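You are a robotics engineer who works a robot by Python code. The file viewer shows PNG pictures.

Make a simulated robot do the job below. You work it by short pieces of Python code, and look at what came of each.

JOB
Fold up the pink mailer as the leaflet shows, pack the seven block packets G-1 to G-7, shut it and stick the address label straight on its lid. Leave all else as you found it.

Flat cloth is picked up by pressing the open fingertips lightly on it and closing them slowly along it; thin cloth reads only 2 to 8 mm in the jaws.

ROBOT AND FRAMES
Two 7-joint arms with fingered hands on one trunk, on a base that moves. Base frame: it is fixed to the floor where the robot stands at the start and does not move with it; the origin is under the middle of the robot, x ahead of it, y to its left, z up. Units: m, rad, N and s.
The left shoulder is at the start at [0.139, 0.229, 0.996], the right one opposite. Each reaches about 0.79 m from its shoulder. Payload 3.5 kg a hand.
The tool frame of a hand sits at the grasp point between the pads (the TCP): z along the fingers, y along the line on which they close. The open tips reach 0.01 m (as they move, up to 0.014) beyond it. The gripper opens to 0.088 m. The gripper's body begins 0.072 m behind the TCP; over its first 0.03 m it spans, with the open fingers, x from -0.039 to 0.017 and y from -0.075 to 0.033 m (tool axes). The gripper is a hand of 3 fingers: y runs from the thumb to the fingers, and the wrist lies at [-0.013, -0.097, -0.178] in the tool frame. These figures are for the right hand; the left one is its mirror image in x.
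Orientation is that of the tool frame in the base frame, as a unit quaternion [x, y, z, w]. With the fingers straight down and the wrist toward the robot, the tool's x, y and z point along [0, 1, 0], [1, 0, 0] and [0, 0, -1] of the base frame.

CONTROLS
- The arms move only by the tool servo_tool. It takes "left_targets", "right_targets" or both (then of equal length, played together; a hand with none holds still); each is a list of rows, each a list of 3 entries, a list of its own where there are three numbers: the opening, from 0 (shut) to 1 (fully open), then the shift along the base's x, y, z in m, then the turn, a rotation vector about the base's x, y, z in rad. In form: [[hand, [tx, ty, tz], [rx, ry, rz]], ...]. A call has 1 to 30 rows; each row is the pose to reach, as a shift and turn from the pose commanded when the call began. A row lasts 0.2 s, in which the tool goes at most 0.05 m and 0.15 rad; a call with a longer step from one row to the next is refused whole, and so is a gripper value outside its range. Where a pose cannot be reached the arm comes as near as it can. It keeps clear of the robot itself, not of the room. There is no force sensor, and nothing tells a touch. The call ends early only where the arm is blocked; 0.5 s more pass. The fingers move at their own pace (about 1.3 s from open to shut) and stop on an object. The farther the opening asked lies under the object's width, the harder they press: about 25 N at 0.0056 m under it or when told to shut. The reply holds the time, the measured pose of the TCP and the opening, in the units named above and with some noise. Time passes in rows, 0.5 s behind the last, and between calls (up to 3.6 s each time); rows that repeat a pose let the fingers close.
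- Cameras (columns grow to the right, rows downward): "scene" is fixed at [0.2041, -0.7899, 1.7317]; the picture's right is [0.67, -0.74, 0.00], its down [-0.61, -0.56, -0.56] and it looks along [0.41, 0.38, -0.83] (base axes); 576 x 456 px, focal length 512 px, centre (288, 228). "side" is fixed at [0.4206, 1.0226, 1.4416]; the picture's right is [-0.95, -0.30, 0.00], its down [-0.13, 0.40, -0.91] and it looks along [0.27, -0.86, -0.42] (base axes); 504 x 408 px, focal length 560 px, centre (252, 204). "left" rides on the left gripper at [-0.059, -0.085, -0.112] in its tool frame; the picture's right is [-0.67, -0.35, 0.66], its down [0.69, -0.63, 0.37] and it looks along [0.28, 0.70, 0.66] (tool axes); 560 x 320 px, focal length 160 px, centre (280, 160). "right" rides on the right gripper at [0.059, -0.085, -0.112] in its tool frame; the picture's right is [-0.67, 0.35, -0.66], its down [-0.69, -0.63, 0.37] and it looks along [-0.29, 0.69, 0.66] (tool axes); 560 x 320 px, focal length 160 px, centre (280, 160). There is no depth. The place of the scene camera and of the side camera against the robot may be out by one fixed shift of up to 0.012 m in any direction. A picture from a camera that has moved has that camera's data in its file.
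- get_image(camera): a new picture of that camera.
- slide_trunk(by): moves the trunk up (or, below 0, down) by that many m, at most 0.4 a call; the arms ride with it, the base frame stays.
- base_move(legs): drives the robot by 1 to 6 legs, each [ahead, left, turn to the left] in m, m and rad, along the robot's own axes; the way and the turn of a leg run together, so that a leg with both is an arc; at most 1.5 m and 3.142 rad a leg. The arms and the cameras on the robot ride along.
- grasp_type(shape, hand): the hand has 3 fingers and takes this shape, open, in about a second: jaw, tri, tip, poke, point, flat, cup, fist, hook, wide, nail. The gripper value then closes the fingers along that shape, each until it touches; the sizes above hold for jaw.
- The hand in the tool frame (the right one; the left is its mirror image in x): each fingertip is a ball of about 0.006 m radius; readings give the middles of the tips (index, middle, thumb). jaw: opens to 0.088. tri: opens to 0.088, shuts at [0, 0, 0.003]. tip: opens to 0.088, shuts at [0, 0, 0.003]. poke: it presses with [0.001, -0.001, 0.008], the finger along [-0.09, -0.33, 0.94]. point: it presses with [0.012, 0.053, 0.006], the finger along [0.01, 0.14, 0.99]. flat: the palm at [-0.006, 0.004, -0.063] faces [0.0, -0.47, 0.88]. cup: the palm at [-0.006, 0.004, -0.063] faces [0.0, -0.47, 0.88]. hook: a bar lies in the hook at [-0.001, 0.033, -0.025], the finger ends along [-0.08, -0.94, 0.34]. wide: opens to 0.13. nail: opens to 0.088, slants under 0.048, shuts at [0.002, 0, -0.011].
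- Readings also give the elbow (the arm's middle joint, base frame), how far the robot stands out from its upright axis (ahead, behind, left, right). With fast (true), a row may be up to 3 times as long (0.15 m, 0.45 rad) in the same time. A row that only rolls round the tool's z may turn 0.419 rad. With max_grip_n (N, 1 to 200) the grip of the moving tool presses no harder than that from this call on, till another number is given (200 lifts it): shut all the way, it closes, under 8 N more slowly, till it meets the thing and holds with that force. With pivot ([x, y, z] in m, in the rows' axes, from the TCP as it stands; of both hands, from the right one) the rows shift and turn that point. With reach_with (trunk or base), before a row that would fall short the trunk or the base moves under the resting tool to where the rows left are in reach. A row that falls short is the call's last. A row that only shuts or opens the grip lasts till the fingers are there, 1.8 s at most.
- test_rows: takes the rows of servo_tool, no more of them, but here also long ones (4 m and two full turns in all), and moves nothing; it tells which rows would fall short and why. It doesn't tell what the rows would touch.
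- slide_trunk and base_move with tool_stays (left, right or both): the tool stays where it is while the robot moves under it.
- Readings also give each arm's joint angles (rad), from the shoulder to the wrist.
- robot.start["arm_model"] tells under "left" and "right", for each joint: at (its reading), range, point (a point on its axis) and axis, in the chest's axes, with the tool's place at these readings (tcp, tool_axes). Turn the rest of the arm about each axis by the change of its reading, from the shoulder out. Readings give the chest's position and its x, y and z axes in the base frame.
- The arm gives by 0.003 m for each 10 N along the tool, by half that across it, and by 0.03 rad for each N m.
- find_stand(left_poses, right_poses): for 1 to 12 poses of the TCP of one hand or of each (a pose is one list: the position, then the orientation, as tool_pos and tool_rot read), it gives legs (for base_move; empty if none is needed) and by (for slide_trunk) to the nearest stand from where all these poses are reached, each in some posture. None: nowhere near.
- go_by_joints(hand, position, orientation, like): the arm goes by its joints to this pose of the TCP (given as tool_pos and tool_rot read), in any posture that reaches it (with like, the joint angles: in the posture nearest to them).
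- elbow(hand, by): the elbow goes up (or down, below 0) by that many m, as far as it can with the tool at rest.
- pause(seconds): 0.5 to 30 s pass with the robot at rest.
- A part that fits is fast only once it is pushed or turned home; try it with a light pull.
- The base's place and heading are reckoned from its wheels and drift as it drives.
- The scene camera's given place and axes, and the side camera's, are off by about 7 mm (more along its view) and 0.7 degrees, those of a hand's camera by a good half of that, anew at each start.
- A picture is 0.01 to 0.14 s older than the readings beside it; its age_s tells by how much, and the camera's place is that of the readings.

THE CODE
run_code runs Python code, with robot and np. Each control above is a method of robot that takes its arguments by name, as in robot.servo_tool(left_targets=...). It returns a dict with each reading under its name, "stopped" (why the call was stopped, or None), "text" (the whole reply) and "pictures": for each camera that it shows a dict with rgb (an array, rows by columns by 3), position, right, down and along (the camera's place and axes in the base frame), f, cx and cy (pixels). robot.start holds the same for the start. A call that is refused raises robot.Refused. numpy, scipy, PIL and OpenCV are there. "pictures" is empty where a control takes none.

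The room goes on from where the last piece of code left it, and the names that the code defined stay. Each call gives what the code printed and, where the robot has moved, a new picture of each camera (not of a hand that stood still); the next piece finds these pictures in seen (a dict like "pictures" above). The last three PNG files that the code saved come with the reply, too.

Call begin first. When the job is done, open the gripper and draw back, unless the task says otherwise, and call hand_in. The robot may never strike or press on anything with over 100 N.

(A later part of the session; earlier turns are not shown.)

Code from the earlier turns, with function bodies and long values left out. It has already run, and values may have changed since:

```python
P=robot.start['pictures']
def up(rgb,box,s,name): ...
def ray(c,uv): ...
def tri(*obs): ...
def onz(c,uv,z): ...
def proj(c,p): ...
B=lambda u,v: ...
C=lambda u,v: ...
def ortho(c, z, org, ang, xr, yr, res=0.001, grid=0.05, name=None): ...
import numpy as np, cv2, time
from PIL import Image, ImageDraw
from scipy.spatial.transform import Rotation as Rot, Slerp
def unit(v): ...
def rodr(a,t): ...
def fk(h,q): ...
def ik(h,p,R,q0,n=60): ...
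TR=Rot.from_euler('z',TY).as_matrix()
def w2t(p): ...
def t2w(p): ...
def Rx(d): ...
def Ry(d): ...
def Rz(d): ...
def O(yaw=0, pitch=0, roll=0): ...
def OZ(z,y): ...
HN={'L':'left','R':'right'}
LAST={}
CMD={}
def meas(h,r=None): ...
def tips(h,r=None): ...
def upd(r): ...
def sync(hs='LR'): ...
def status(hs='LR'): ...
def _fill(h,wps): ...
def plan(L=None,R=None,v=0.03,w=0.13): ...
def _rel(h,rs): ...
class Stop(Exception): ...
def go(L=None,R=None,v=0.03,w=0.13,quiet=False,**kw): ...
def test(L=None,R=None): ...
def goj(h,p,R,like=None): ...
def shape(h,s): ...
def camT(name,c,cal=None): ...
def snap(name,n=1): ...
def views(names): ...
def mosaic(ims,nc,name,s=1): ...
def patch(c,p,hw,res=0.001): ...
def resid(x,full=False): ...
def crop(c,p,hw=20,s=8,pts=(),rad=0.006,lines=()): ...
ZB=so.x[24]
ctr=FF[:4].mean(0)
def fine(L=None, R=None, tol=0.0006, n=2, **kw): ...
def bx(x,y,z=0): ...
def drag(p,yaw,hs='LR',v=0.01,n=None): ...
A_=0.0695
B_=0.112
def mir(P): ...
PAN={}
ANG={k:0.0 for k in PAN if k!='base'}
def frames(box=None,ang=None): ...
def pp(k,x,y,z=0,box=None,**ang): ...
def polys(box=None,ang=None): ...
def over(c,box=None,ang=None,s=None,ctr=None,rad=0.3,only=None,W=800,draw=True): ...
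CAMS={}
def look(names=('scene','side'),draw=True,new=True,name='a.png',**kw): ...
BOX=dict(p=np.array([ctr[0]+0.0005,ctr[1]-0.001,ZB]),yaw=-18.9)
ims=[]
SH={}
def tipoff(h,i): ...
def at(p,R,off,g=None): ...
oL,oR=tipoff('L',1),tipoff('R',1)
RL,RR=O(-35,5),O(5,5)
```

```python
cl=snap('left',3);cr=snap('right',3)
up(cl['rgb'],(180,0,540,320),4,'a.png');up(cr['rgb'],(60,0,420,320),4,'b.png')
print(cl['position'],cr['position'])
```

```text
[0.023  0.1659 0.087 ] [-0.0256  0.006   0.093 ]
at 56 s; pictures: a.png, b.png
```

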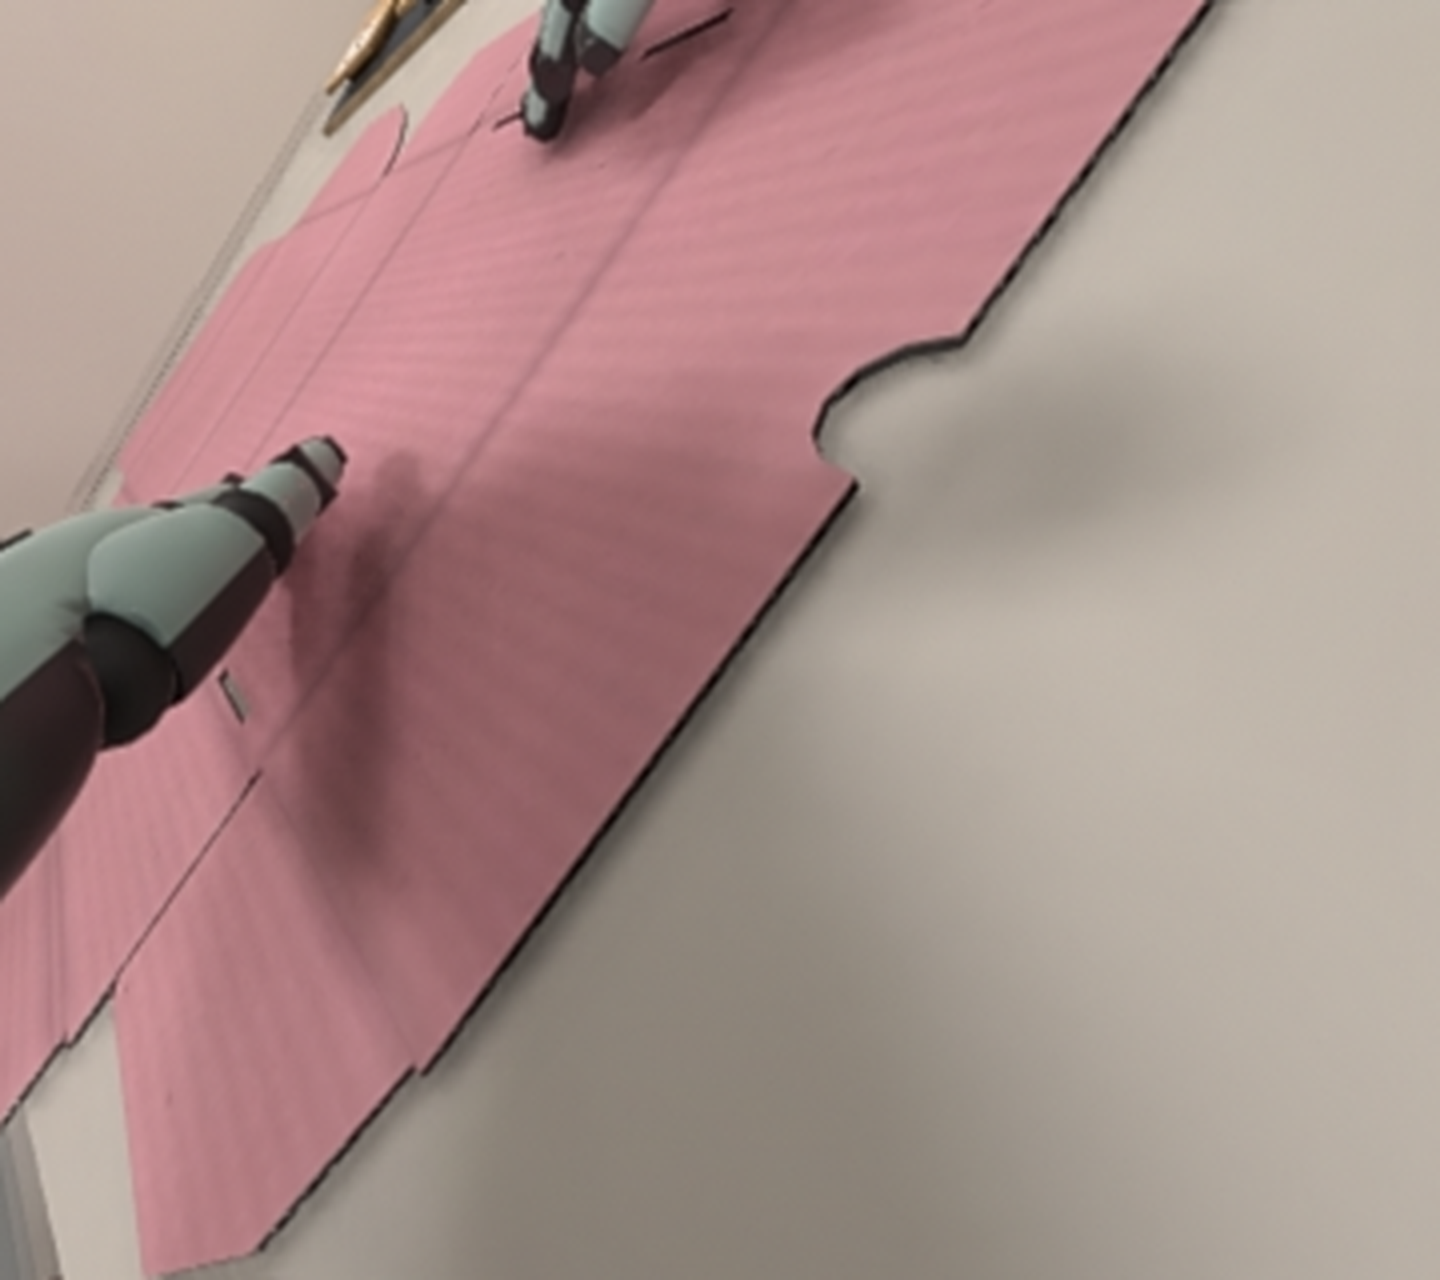

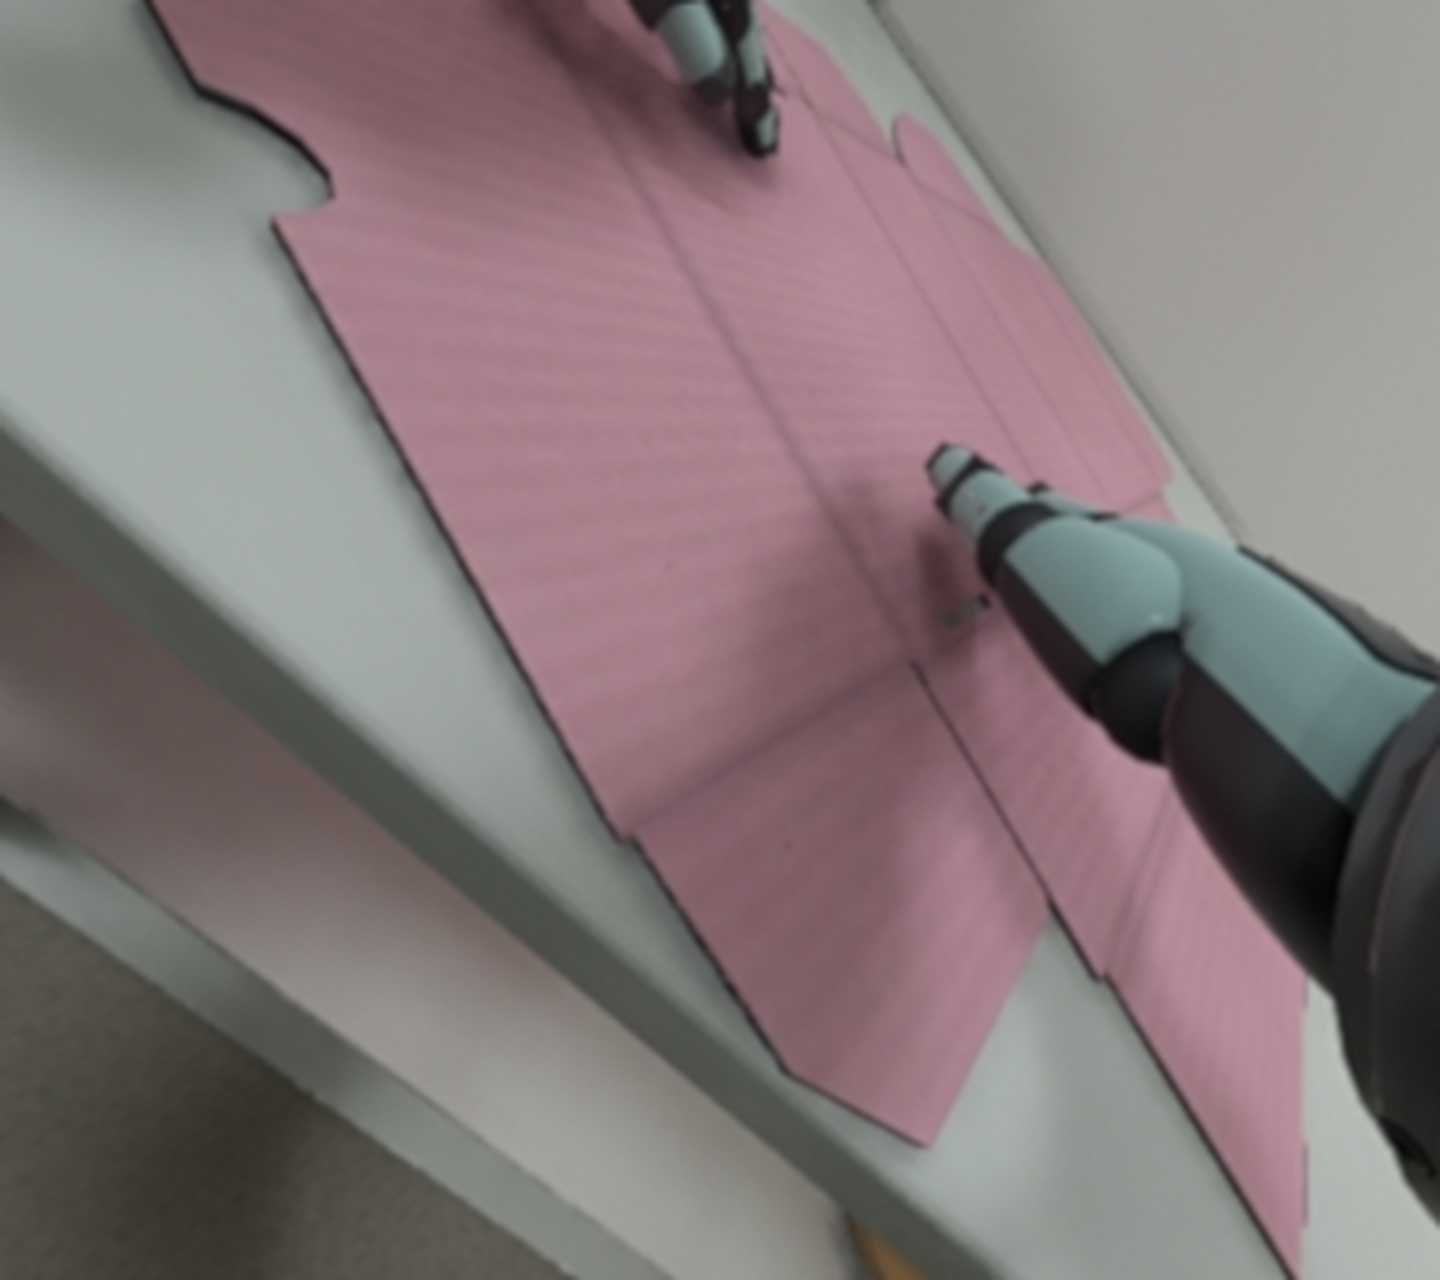

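```python
lib4=r'''
def pinkmap(c):
    im=c['rgb'].astype(np.float32);R_,G_,B2=im[...,0],im[...,1],im[...,2]
    k=((R_+B2)/2-G_)/(G_+12)
    sel=k[(k>0.12)&(G_>40)];top=np.median(sel) if sel.size>50 else 0.24
    pk=np.clip((k-0.15*top)/(0.7*top),0,1)
    rob=((G_-R_)>(7 if c['name']!='right' else 16))|((im.max(-1)<75)&(k<0.12))
    rob=cv2.morphologyEx(rob.astype(np.uint8),cv2.MORPH_OPEN,np.ones((2,2),np.uint8))
    rob=cv2.dilate(cv2.morphologyEx(rob,cv2.MORPH_CLOSE,np.ones((7,7),np.uint8)),np.ones((5,5),np.uint8))
    return pk,(rob==0).astype(np.float32)
def clipz(c,Q,zn=0.02):
    z=(Q-c['position'])@c['along']
    if z.min()>zn: return Q
    out=[]
    for i in range(len(Q)):
        j=(i+1)%len(Q)
        if z[i]>zn: out.append(Q[i])
        if (z[i]>zn)!=(z[j]>zn): out.append(Q[i]+(Q[j]-Q[i])*(zn-z[i])/(z[j]-z[i]))
    return np.array(out)
def rend(c,PS,SS=3):
    H_,W_=c['rgb'].shape[:2];m=np.zeros((H_*SS,W_*SS),np.uint8)
    for Q in PS.values():
        Q=clipz(c,Q)
        if len(Q)<3: continue
        cv2.fillPoly(m,[np.round((proj(c,Q)*SS-0.5)*16).astype(np.int32)],255,cv2.LINE_8,4)
    return cv2.resize(m,(W_,H_),interpolation=cv2.INTER_AREA).astype(np.float32)/255
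def fit(cs,keys=('x','y','yaw'),apply=True,sig=(4,2,1),verbose=True):
    def unpack(x):
        b=dict(BOX);b['p']=BOX['p'].copy();a=dict(ANG)
        for k,v in zip(keys,x):
            if k in ('x','y','z'): b['p']['xyz'.index(k)]+=v*0.001
            elif k in('yaw','pitch','roll'): b[k]=b.get(k,0)+v*0.3
            else: a[k]+=v*0.8
        return b,a
    D=[pinkmap(c) for c in cs];x=np.zeros(len(keys))
    for s in sig:
        PS=polys(*unpack(x));sel=[]
        for c,(pk,ok) in zip(cs,D):
            m=(rend(c,PS)>0.5).astype(np.uint8);n=int(4*s+5)|1;K=np.ones((n,n),np.uint8)
            sel.append((cv2.dilate(m,K)>cv2.erode(m,K))&(ok>0))
        def f(x):
            PS=polys(*unpack(x))
            return np.concatenate([cv2.GaussianBlur((rend(c,PS)-pk)*ok,(0,0),s)[sl] for c,(pk,ok),sl in zip(cs,D,sel)])
        for it in range(5):
            e=f(x);J=np.stack([(f(x+d*1.5)-f(x-d*1.5))/3 for d in np.eye(len(x))],1)
            w=1/(1+(e/0.35)**2)
            dx=-np.linalg.solve((J.T*w)@J+0.02*np.eye(len(x)),(J.T*w)@e);x+=np.clip(dx,-8,8)
            if np.abs(dx).max()<0.1: break
    b,a=unpack(x)
    if verbose: print('fit',b['p'].round(4),{k:round(float(b[k]),1) for k in b if k!='p'},{k:round(float(a[k]),1) for k in keys if k in a},'rms',round(float(np.sqrt((e**2).mean())),3))
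    if apply: BOX.update(b);ANG.update(a)
    return b,a
'''
exec(lib4)
BOX=dict(p=np.array([ctr[0]+0.0005,ctr[1]-0.001,ZB]),yaw=-18.9)
fit([camT('scene',P['scene']),camT('side',P['side'])])
t0=time.time();fit([CAMS['scene'],CAMS['side']]);print(time.time()-t0)
print(tips('L'),tips('R'))
p0=BOX['p'].copy();drag(BOX['p'][:2]+[-0.02,-0.006],BOX['yaw'],v=0.002);BOX['p']=p0+[-0.01,-0.003,0]
fit([snap('scene'),snap('side')]);print(BOX['p']-p0);print(tips('L'),tips('R'))
```

```text
fit [0.1979 0.0505 0.0063] {'yaw': -18.8} {} rms 0.185
fit [0.1923 0.0487 0.0063] {'yaw': -18.1} {} rms 0.202
0.8061902523040771
[[0.202  0.105  0.0115]
 [0.2217 0.117  0.0102]
 [0.1594 0.1066 0.0283]] [[ 0.1599 -0.027   0.0144]
 [ 0.1696 -0.0441  0.0123]
 [ 0.1216 -0.0081  0.0286]]
L p [ 0.1246  0.1522 -0.0147] err mm [-0.5 -0.6  4.8] deg [-0.7 -0.9  0.4] w 0.0807 q [ 1.52  1.3  -1.2   1.99  1.32 -0.9   0.88] elb [-0.13  0.46  0.2 ]
R p [ 0.0618 -0.0509 -0.0149] err mm [-0.6 -2.1  0.3] deg [ 0.2 -0.3  0.3] w 0.0809 q [ 1.35  0.71 -0.93  2.15  1.28 -2.16  2.07] elb [-0.08 -0.35  0.08]
fit [0.1882 0.0474 0.0063] {'yaw': -17.8} {} rms 0.203
[-0.0041 -0.0012  0.    ]
[[0.1829 0.101  0.0147]
 [0.2012 0.1104 0.0105]
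 [0.1404 0.1007 0.03  ]] [[ 0.1396 -0.0334  0.0141]
 [ 0.1489 -0.052   0.0103]
 [ 0.1012 -0.0146  0.0281]]
at 59 s; pictures: scene, right, left, side
```

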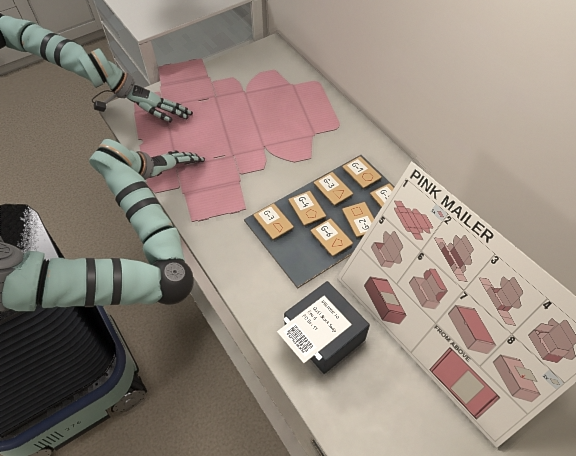

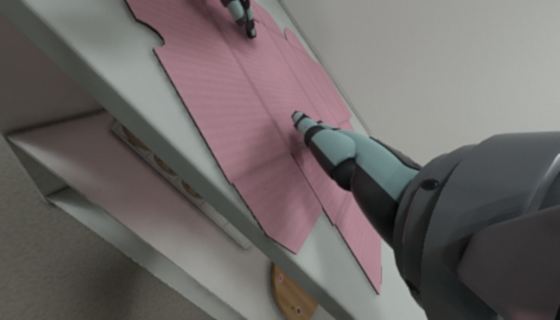

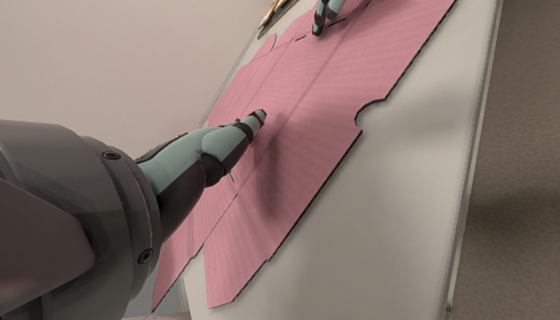

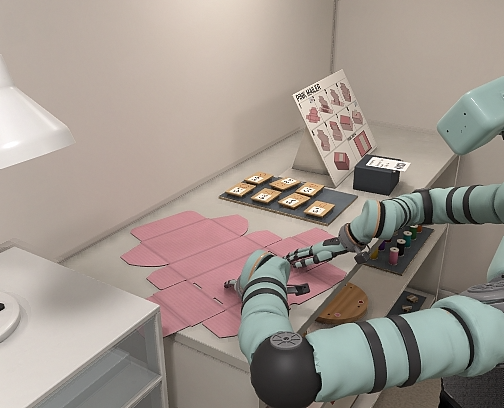

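```python
go(L=(CMD['L'][0]+[0,0,0.07],),R=(CMD['R'][0]+[0,0,0.07],))
shape('L','point');shape('R','point');upd(robot.pause(seconds=0.5))
fit([snap('scene'),snap('side')])
oL,oR=tipoff('L',0),tipoff('R',0);print(oL,oR)
RL,RR=O(-18,10),O(-5,10)
go(L=at(bx(0.083,0.185,0.03),RL,oL),R=at(bx(0.083,-0.185,0.03),RR,oR))
go(L=at(bx(0.083,0.185,0.012),RL,oL),R=at(bx(0.083,-0.185,0.012),RR,oR))
def tobox(p): return (np.array(p)-BOX['p'])@Rz(BOX['yaw'])
print(tobox(tips('L')[0]),tobox(tips('R')[0]))
look(('scene','side','left','right'))
```

```text
L p [0.1229 0.1527 0.0515] err mm [-2.2 -0.1  1. ] deg [-0.1  0.3  0.1] w 0.0807 q [ 1.66  1.35 -1.16  2.    1.57 -1.03  0.84] elb [-0.14  0.46  0.23]
R p [ 0.0629 -0.0505  0.0533] err mm [ 0.6 -1.7 -1.5] deg [0.1 0.4 0.2] w 0.0809 q [ 1.53  0.76 -0.87  2.16  1.57 -2.29  2.18] elb [-0.06 -0.35  0.13]
L point [[-0.0119, 0.0554, -0.0019], [0.0088, -0.0071, -0.0443], [-0.0151, 0.0296, -0.0233]] None
R point [[0.0122, 0.057, -0.0016], [-0.0076, -0.0052, -0.0439], [0.0163, 0.0286, -0.0232]] None
fit [0.1879 0.0472 0.0063] {'yaw': -17.8} {} rms 0.215
[-0.0118  0.0518 -0.0002] [ 0.0116  0.053  -0.0002]
L p [0.2776 0.2236 0.0259] err mm [-1.  -1.4 -1.2] deg [-0.1  0.4 -0.2] w 0.0806 q [ 1.63  1.12 -1.17  1.37  1.5  -0.89  0.66] elb [-0.09  0.42  0.2 ]
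R p [ 0.1571 -0.1628  0.0273] err mm [-0.2 -1.5  0.4] deg [0.2 0.3 0.3] w 0.0002 q [ 1.29  0.92 -0.7   1.99  1.2  -1.94  1.77] elb [-0.1  -0.41  0.11]
L p [0.2771 0.2229 0.0088] err mm [-1.6 -2.  -0.3] deg [-0.1  0.  -0.2] w 0.0806 q [ 1.6   1.11 -1.17  1.37  1.45 -0.86  0.67] elb [-0.1   0.42  0.19]
R p [ 0.1574 -0.1628  0.0092] err mm [ 0.1 -1.4  0.3] deg [0.  0.3 0.3] w 0.0002 q [ 1.26  0.91 -0.72  1.98  1.14 -1.9   1.75] elb [-0.1  -0.41  0.09]
[0.0821 0.1825 0.0117] [ 0.0834 -0.1861  0.0121]
at 64 s; pictures: scene, right, left, side, a.png
```

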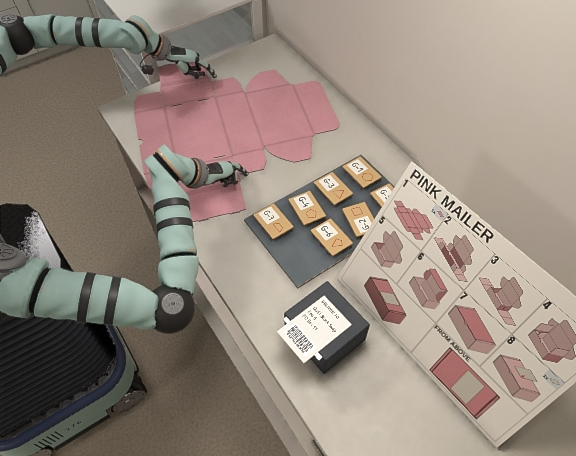

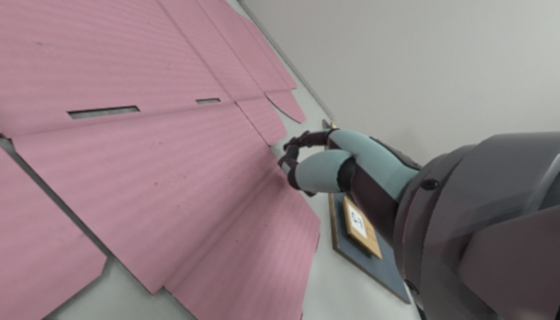

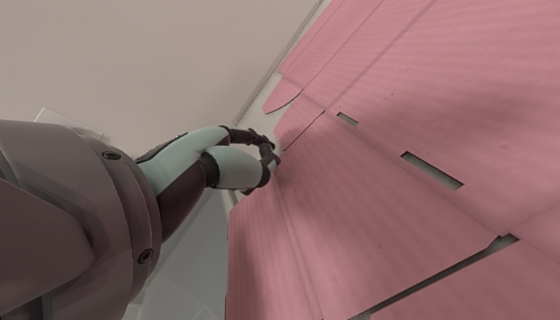

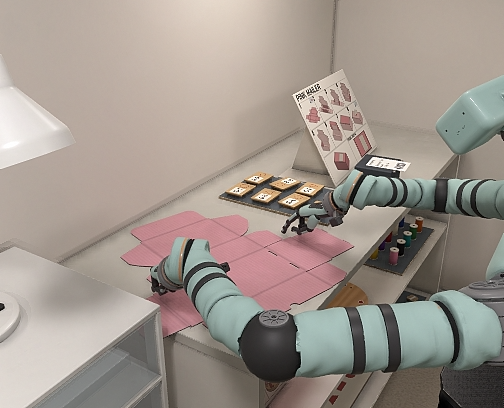

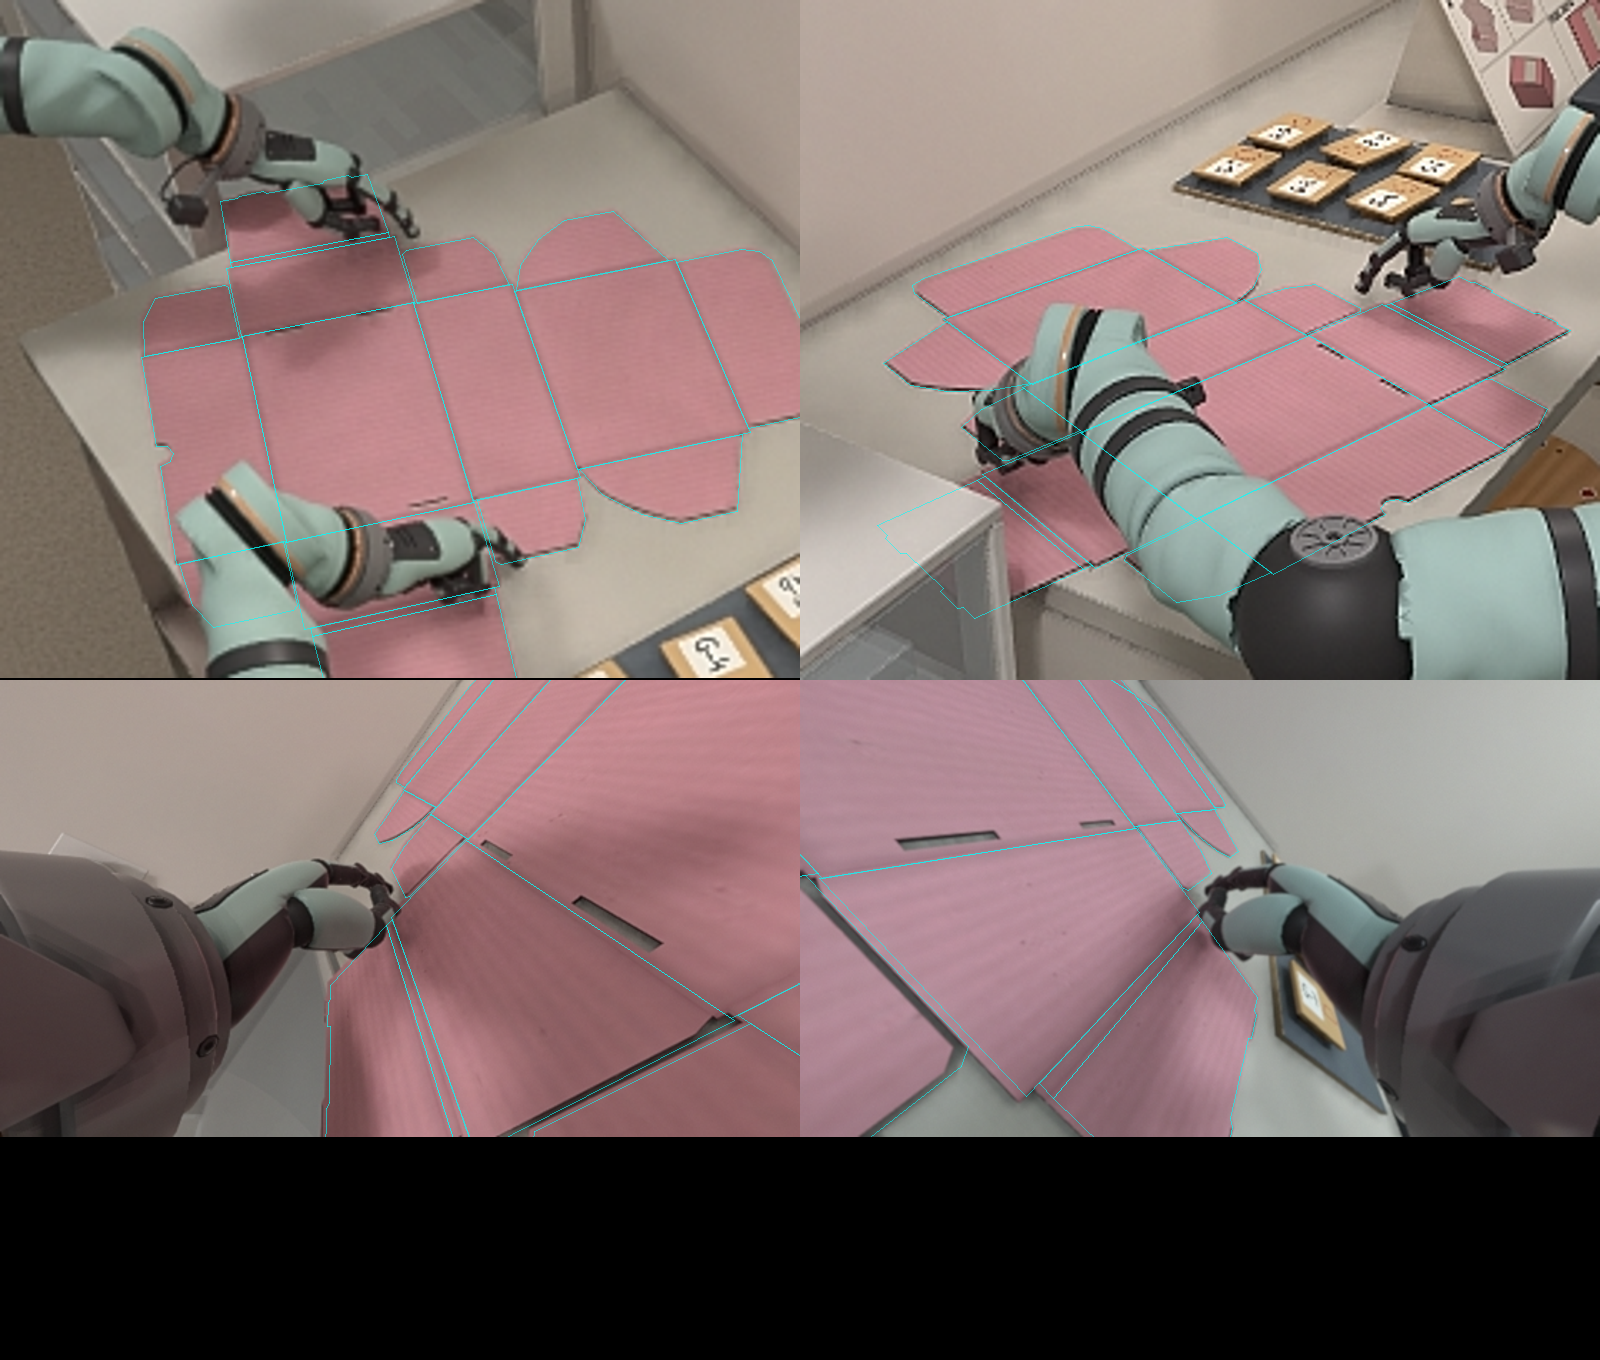

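```python
CMD['L'][0]=CMD['L'][0]+[-0.0014,-0.001,0];CMD['R'][0]=CMD['R'][0]+[0.0002,-0.0012,0]
go(L=at(bx(0.083,0.184,0.003),RL,oL),R=at(bx(0.083,-0.184,0.003),RR,oR),v=0.004)
print(tobox(tips('L')[0]),tobox(tips('R')[0]))
go(L=at(bx(0.075,0.181,0.003),RL,oL),R=at(bx(0.075,-0.181,0.003),RR,oR),v=0.004)
drag((0.16,0.036),-16.5,v=0.005)
fit([snap('scene'),snap('side')]);print(tobox(tips('L')[0]),tobox(tips('R')[0]))
```

```text
L p [0.2782 0.2245 0.0006] err mm [-0.1  0.6  0.5] deg [-0.1  0.  -0.1] w 0.0806 q [ 1.58  1.1  -1.17  1.36  1.43 -0.84  0.67] elb [-0.1   0.41  0.18]
R p [ 0.1565 -0.1607  0.0002] err mm [-1.2 -0.4  0.3] deg [-0.1  0.4  0.3] w 0.0002 q [ 1.24  0.9  -0.73  1.98  1.11 -1.88  1.75] elb [-0.11 -0.41  0.09]
[0.0827 0.1844 0.0035] [ 0.0819 -0.1844  0.003 ]
L p [0.2686 0.2239 0.0014] err mm [-1.2  0.4  1.3] deg [-0.1  0.  -0.1] w 0.0 q [ 1.57  1.13 -1.17  1.42  1.41 -0.84  0.71] elb [-0.1   0.42  0.19]
R p [ 0.1499 -0.1558  0.0008] err mm [-1.1 -0.8  0.9] deg [-0.1  0.4  0.3] w 0.0002 q [ 1.24  0.89 -0.74  2.    1.12 -1.92  1.79] elb [-0.11 -0.4   0.09]
L p [0.2371 0.2151 0.0016] err mm [-0.8  0.9  1.5] deg [-0.2 -0.2  0.3] w 0.0 q [ 1.57  1.2  -1.2   1.6   1.28 -0.88  0.94] elb [-0.11  0.44  0.19]
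R p [ 0.1258 -0.1679 -0.0002] err mm [-1.9 -0.8 -0.1] deg [ 0.3  0.4 -0. ] w 0.0002 q [ 1.19  0.96 -0.71  2.11  1.14 -1.92  1.81] elb [-0.11 -0.43  0.09]
fit [0.1619 0.0388 0.0063] {'yaw': -17.0} {} rms 0.204
[0.0731 0.1792 0.0054] [ 0.0746 -0.1844  0.0028]
at 68 s; pictures: scene, right, left, side
```

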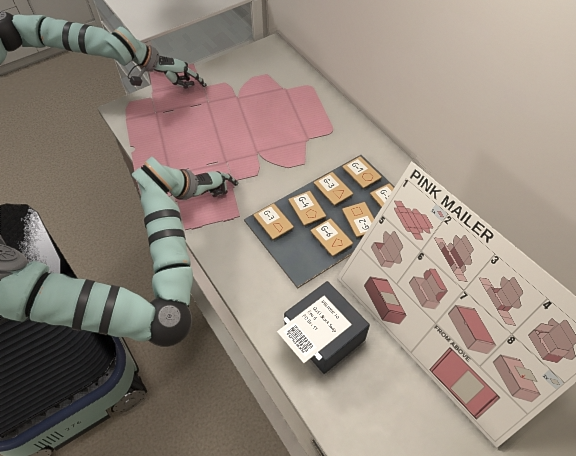

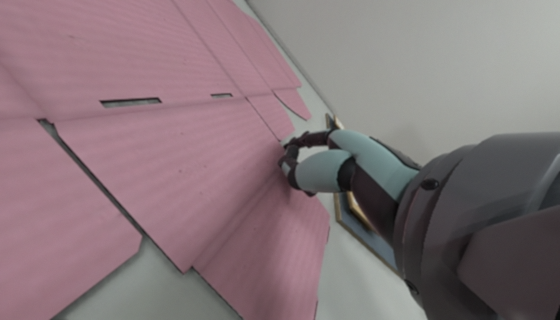

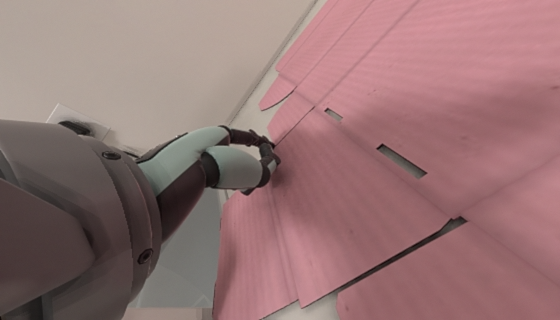

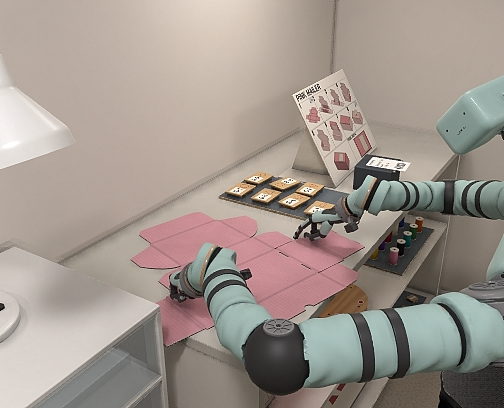

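```python
BOX['p'][:2]=[0.16,0.036];BOX['yaw']=-16.5
drag((0.125,0.034),-9,v=0.005)
fit([snap('scene'),snap('side')],apply=False)
drag((0.090,0.038),0.3,v=0.005)
fit([snap('scene'),snap('side')]);print(tobox(tips('L')[0]),tobox(tips('R')[0]))
```

```text
L p [0.1766 0.2217 0.0011] err mm [-2.3  0.9  1. ] deg [ 0.1 -0.1  0.1] w 0.0809 q [ 1.5   1.33 -1.18  1.91  1.13 -1.07  1.35] elb [-0.14  0.46  0.2 ]
R p [ 0.1174 -0.1715  0.    ] err mm [-2.1  0.1  0.1] deg [ 0.3 -0.2  0.3] w 0.0805 q [ 1.13  1.03 -0.67  2.15  1.12 -1.75  1.62] elb [-0.13 -0.45  0.09]
fit [0.1234 0.0366 0.0063] {'yaw': -9.7} {} rms 0.142
L p [ 0.1126  0.2313 -0.0001] err mm [-0.4  0.2 -0.2] deg [-0.1 -0.1  0.1] w 0.0809 q [ 1.44  1.45 -1.16  2.2   1.07 -1.32  1.75] elb [-0.17  0.48  0.21]
R p [ 0.1172 -0.1665 -0.0001] err mm [-0.6 -0.8  0. ] deg [-0.1  0.1  0.1] w 0.0 q [ 1.11  1.06 -0.65  2.14  1.13 -1.58  1.4 ] elb [-0.14 -0.45  0.09]
fit [0.0892 0.0358 0.0063] {'yaw': 0.3} {} rms 0.129
[0.0769 0.1834 0.0029] [ 0.0747 -0.1793  0.0038]
at 73 s; pictures: scene, right, left, side
```

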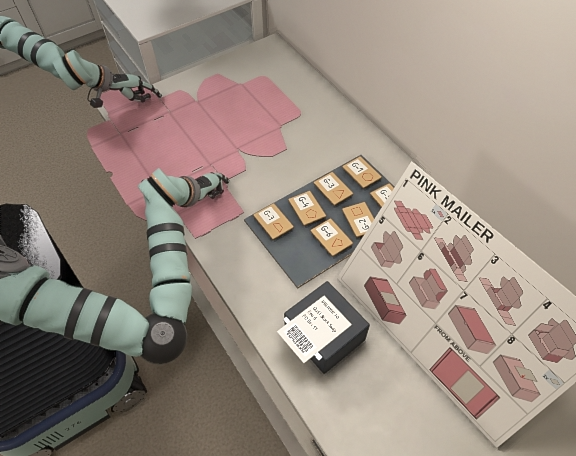

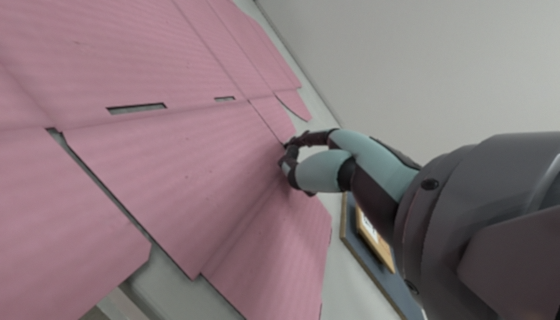

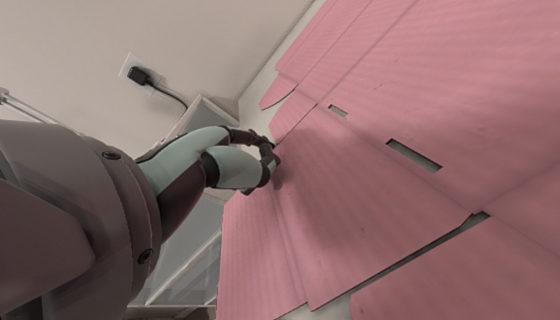

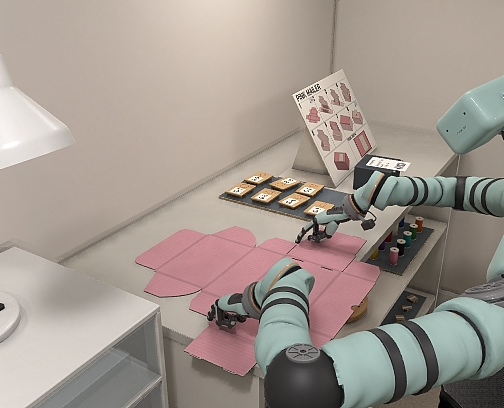

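```python
go(L=at(bx(0.082,0.187,0.004),CMD['L'][1],oL),R=at(bx(0.082,-0.187,0.004),CMD['R'][1],oR),quiet=True)
go(L=(CMD['L'][0]+[0,0,0.06],),R=(CMD['R'][0]+[0,0,0.08],),quiet=True)
fit([snap('scene'),snap('side')])
shape('R','flat');upd(robot.pause(seconds=0.7));FR=tipoff('R',1);print(FR)
RH=O(-80,0);RP=O(45,28)
test(L=[at(bx(0.03,0.045,0.05),RH,oL),at(bx(0.03,0.045,0.03),RH,oL),at(bx(0.03,0.045,0.003),RH,oL)],R=[at(bx(-0.18,-0.06,0.10),RP,FR),at(bx(-0.18,-0.06,-0.025),RP,FR),at(bx(-0.13,-0.04,-0.025),RP,FR)])
```

```text
fit [0.089  0.0362 0.0063] {'yaw': 0.1} {} rms 0.13
R flat [[0.0099, 0.0805, -0.0188], [-0.0093, 0.0819, -0.0109], [0.0359, 0.047, -0.0401]] None
[-0.0089  0.089  -0.0162]
right hand would fall short: row 1, 2, 3 (row 1: joint 4 at its end (1 is at the shoulder); short by 0.181 m and 0.401 rad; the last pose is in reach with the trunk moved by 0.05 m; with reach_with the robot looks for a place from which the rows are in reach)
left fingertips at the last pose, as now bent (base frame): [[0.692, 0.077, 0.785], [0.717, 0.134, 0.833], [0.691, 0.104, 0.808]]
right fingertips at the last pose, as now bent (base frame): [[0.499, 0.047, 0.757], [0.517, 0.035, 0.756], [0.454, 0.048, 0.757]]
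at 76 s; pictures: scene, right, left, side
```

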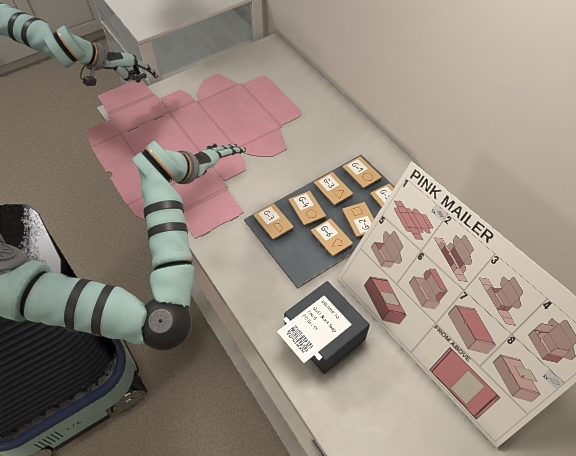

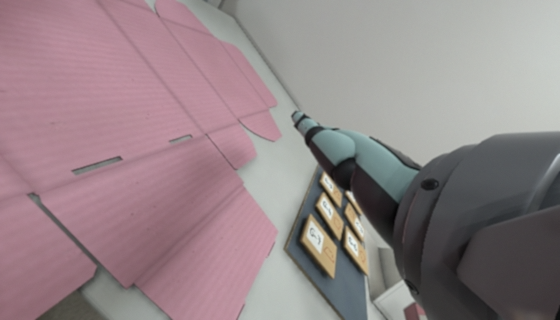

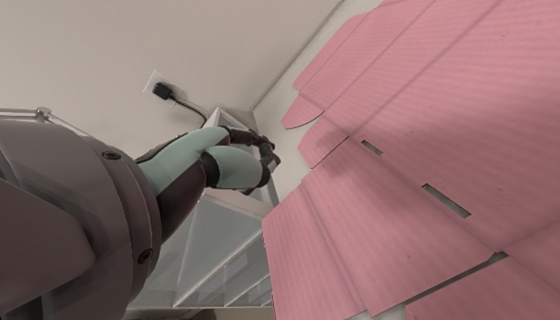

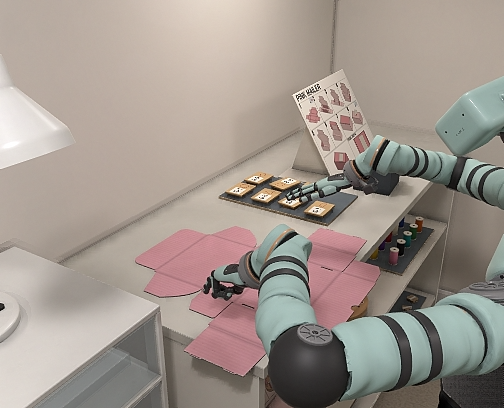

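```python
r=upd(robot.slide_trunk(by=0.10));print(r['stopped'],w2t(r['chest position']),r['chest axes'],r['trunk travel left (down, up)'],r['robot x, y, heading'])
sync();status()
def chest(): return w2t(LAST['chest position']),TR.T@np.array(LAST['chest axes']).T
def armpts(h,q=None):
    c,R=chest();return c+fk(HN[h],LAST[HN[h]+'_joint angles'] if q is None else q)[2]@R.T
print(armpts('L')[1],armpts('R')[1])
RP=O(55,28)
test(L=[at(bx(0.03,0.045,0.05),RH,oL),at(bx(0.03,0.045,0.03),RH,oL),at(bx(0.03,0.045,0.003),RH,oL)],R=[at(bx(-0.17,-0.07,0.06),RP,FR),at(bx(-0.17,-0.07,-0.025),RP,FR),at(bx(-0.13,-0.03,-0.025),RP,FR)])
```

```text
None [-0.4389 -0.0053  0.318 ] [[0.9475, -0.2421, -0.2088], [0.2475, 0.9689, -0.0002], [0.2024, -0.0515, 0.9779]] [-0.175, 0.28] [0.0958, 0.1414, -0.25]
L p [0.1194 0.2352 0.1592] err mm [0. 0. 0.] deg [0. 0. 0.] w 0.0809 q [ 1.22  1.25 -0.89  1.96  1.23 -1.42  1.49] elb [-0.2   0.47  0.3 ]
R p [ 0.1243 -0.1733  0.1785] err mm [0. 0. 0.] deg [0. 0. 0.] w 0.0001 q [ 1.22  1.05 -0.76  1.91  1.31 -1.49  1.27] elb [-0.16 -0.44  0.27]
[-0.3828  0.2324  0.3186] [-0.3823 -0.2406  0.3193]
every row is in reach
left fingertips at the last pose, as now bent (base frame): [[0.692, 0.077, 0.787], [0.716, 0.135, 0.835], [0.691, 0.104, 0.81]]
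right fingertips at the last pose, as now bent (base frame): [[0.499, 0.052, 0.76], [0.518, 0.043, 0.76], [0.454, 0.045, 0.759]]
at 78 s; pictures: scene, right, left, side
```

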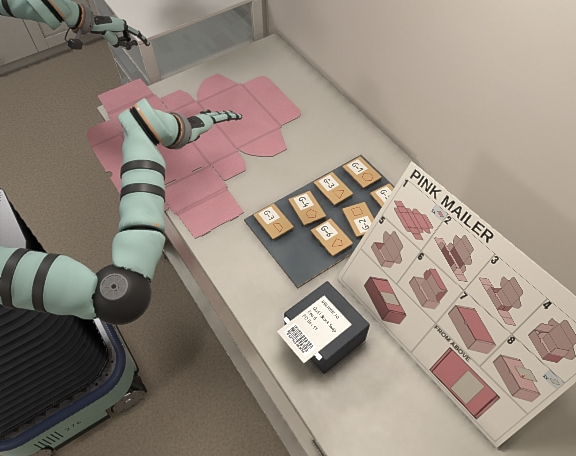

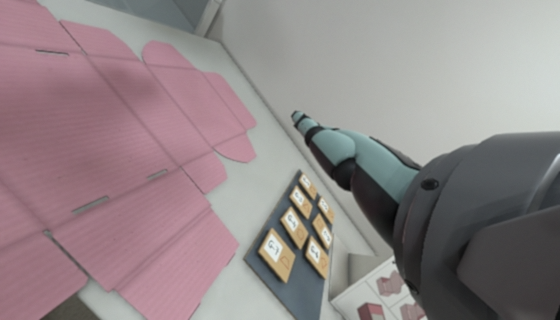

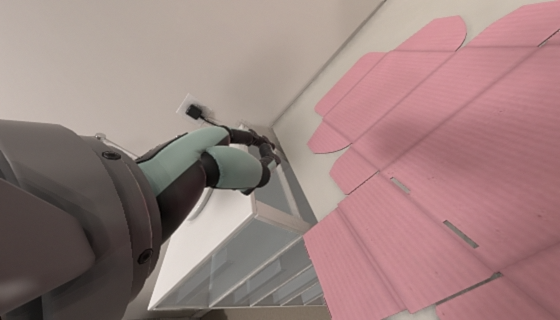

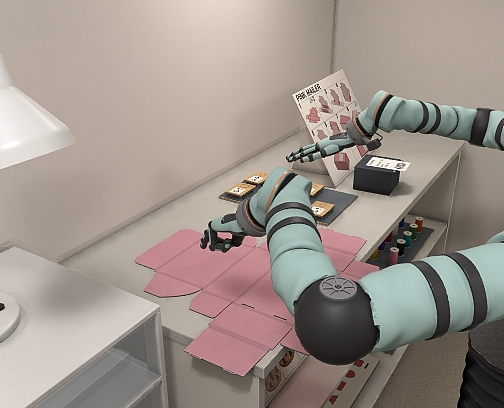

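```python
def air(L=None,R=None,k=0.35,quiet=True,**kw):
    r=go(L=L,R=R,quiet=True,**kw)
    hs=''.join(h for h,x in (('L',L),('R',R)) if x is not None)
    if not quiet: status(hs)
    for h in hs:
        p,Rm=meas(h);e=p-CMD[h][0];rv=Rot.from_matrix(Rm@CMD[h][1].T).as_rotvec()
        if np.linalg.norm(e)>0.007 or np.linalg.norm(rv)>0.05: print('BIG ERROR',h);status(h);raise Stop('big error')
        CMD[h][0]=CMD[h][0]+k*e;CMD[h][1]=Rot.from_rotvec(k*rv).as_matrix()@CMD[h][1]
    return r
air(R=at(bx(-0.17,-0.07,0.07),RP,FR),quiet=False)
air(L=at(bx(0.03,0.045,0.06),RH,oL),R=at(bx(-0.175,-0.07,0.0),RP,FR),quiet=False)
air(L=at(bx(0.03,0.045,0.02),RH,oL),R=at(bx(-0.175,-0.07,-0.025),RP,FR),quiet=False)
go(L=at(bx(0.03,0.045,0.002),RH,oL),R=at(bx(-0.128,-0.03,-0.02),RP,FR),v=0.01)
print(tobox(tips('L')),tobox(tips('R')))
look(('scene','side','left','right'),W=700)
```

```text
R p [-0.1312 -0.0876  0.0231] err mm [-2.4 -0.3  2.9] deg [-0.  -0.1  0.1] w 0.0001 q [ 0.35  1.09 -0.84  2.46  0.36 -0.59  0.74] elb [-0.33 -0.49  0.16]
L p [0.1214 0.136  0.069 ] err mm [-0.1  1.6  2.9] deg [-0.2 -0.2  0.3] w 0.0809 q [ 1.25  0.84 -0.89  1.3   2.12 -1.36 -0.46] elb [-0.13  0.38  0.25]
R p [-0.1327 -0.0893 -0.0477] err mm [ 1.2 -2.   2.1] deg [-0.  -0.1  0.1] w 0.0001 q [ 0.26  0.99 -0.9   2.26  0.21 -0.39  0.62] elb [-0.36 -0.48  0.13]
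L p [0.1221 0.1353 0.0246] err mm [ 0.6  1.  -1.5] deg [-0.2 -0.2  0.2] w 0.0809 q [ 1.18  0.79 -0.89  1.25  2.07 -1.31 -0.55] elb [-0.14  0.37  0.22]
R p [-0.1345 -0.0843 -0.0754] err mm [-0.6  3.  -0.6] deg [-0.  -0.1  0.1] w 0.0001 q [ 0.23  0.93 -0.92  2.17  0.16 -0.33  0.58] elb [-0.36 -0.47  0.12]
L p [0.1202 0.1332 0.0098] err mm [-1.3 -1.1  1.7] deg [-0.6 -0.3  0. ] w 0.0001 q [ 1.16  0.77 -0.89  1.23  2.05 -1.29 -0.58] elb [-0.14  0.37  0.21]
R p [-0.0882 -0.0484 -0.0697] err mm [-1.3 -1.2  0.1] deg [ 0.1 -0.  -0.3] w 0.0001 q [ 0.44  0.83 -0.98  2.07  0.22 -0.43  0.66] elb [-0.31 -0.44  0.1 ]
[[0.0294 0.0423 0.0039]
 [0.0386 0.1045 0.0511]
 [0.0213 0.0688 0.0265]] [[-0.1505 -0.028  -0.0187]
 [-0.1287 -0.0313 -0.019 ]
 [-0.1916 -0.045  -0.0191]]
at 87 s; pictures: scene, right, left, side, a.png
```

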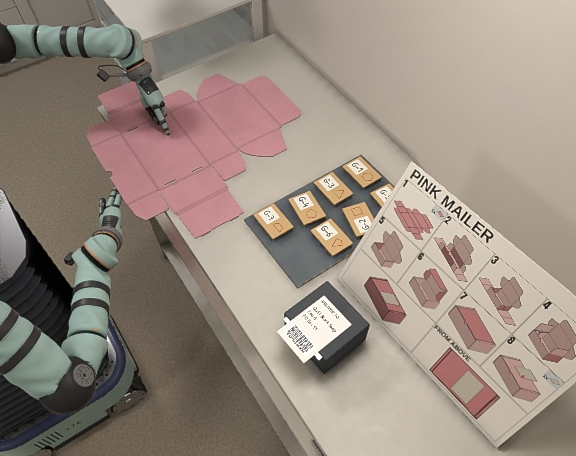

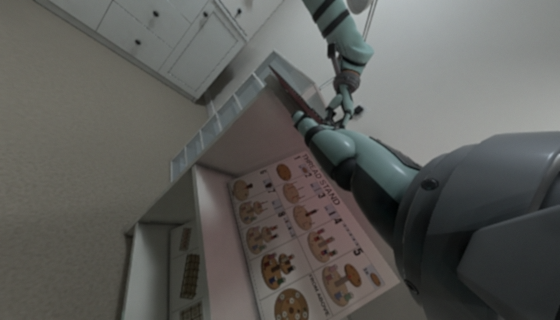

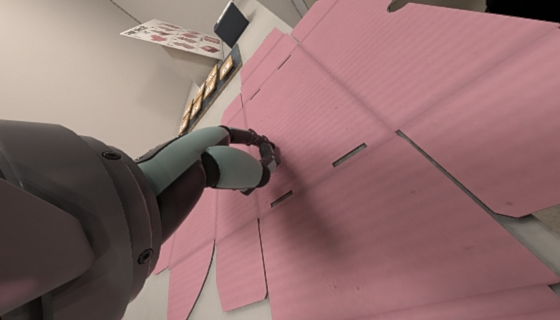

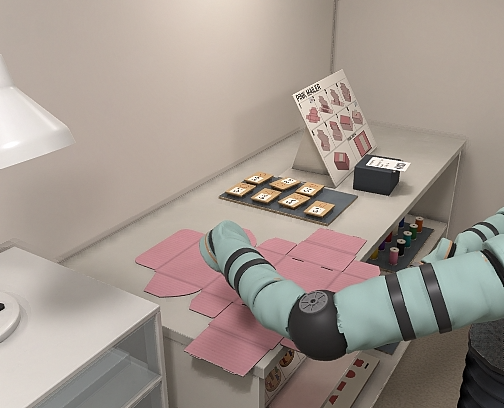

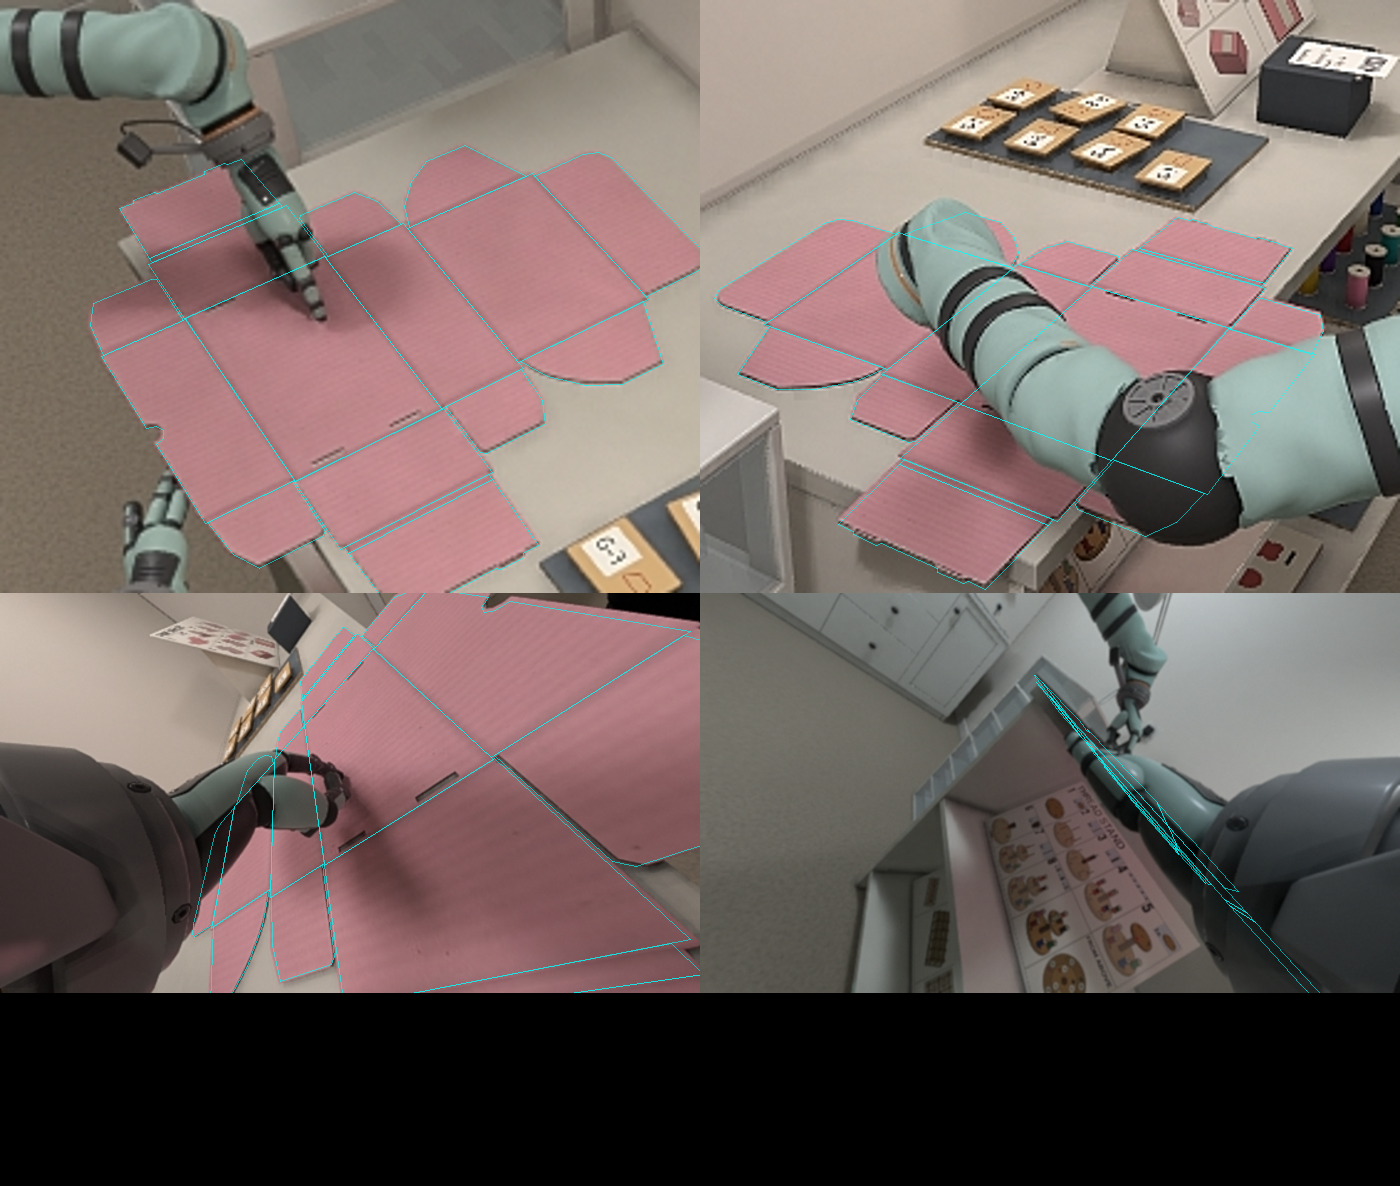

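```python
def arcF(th,r=0.06,y=-0.03,off=0.0075): return pp('F',-A_-r,y,-off,F=th)
def pitchF(th): return O(55-min(th,90)/90*15,28-max(0,min(th,90)-20)/70*18)
go(R=[at(arcF(t),pitchF(t),FR) for t in range(0,46,5)])
ANG['F']=45;fit([snap('scene'),snap('side'),snap('left')],('x','y','yaw','F'))
go(R=[at(arcF(t),pitchF(t),FR) for t in range(50,91,5)])
ANG['F']=90;cs=[snap('scene'),snap('side'),snap('left')];fit(cs,('x','y','yaw','F'));print(tipoff('R',1))
ims=[over(cs[0],W=700),over(cs[2],W=700)]
go(R=[at(arcF(t),pitchF(t),FR) for t in range(80,19,-10)])
upd(robot.pause(seconds=1))
cs=[snap('scene'),snap('side'),snap('left')];ANG['F']=60;fit(cs,('x','y','yaw','F'),sig=(8,4,2,1))
mosaic(ims+[over(cs[0],W=700),over(cs[2],W=700)],2,'a.png')
```

```text
R p [-0.0882 -0.0464 -0.0043] err mm [-1.6 -1.6  0.1] deg [ 0.5  0.  -0.1] w 0.0001 q [ 0.49  0.81 -0.89  2.31  0.45 -0.96  0.86] elb [-0.29 -0.43  0.1 ]
fit [0.0888 0.0347 0.0063] {'yaw': 1.0} {'F': 36.5} rms 0.322
R p [-0.0603 -0.0461  0.0345] err mm [-2.  -1.7 -0.4] deg [0.2 0.1 0.3] w 0.0001 q [ 0.73  0.72 -0.84  2.32  0.85 -1.49  1.11] elb [-0.22 -0.4   0.12]
fit [0.093  0.0313 0.0063] {'yaw': 3.1} {'F': 82.7} rms 0.321
[-0.0095  0.0859 -0.0132]
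R p [-0.0832 -0.0577 -0.0342] err mm [ 1.5 -1.9  2.1] deg [ 0.3 -0.   0. ] w 0.0001 q [ 0.4   0.85 -0.88  2.19  0.32 -0.56  0.66] elb [-0.32 -0.45  0.1 ]
fit [0.0902 0.0364 0.0063] {'yaw': 5.0} {'F': 35.2} rms 0.173
at 94 s; pictures: scene, right, left, side, a.png
```

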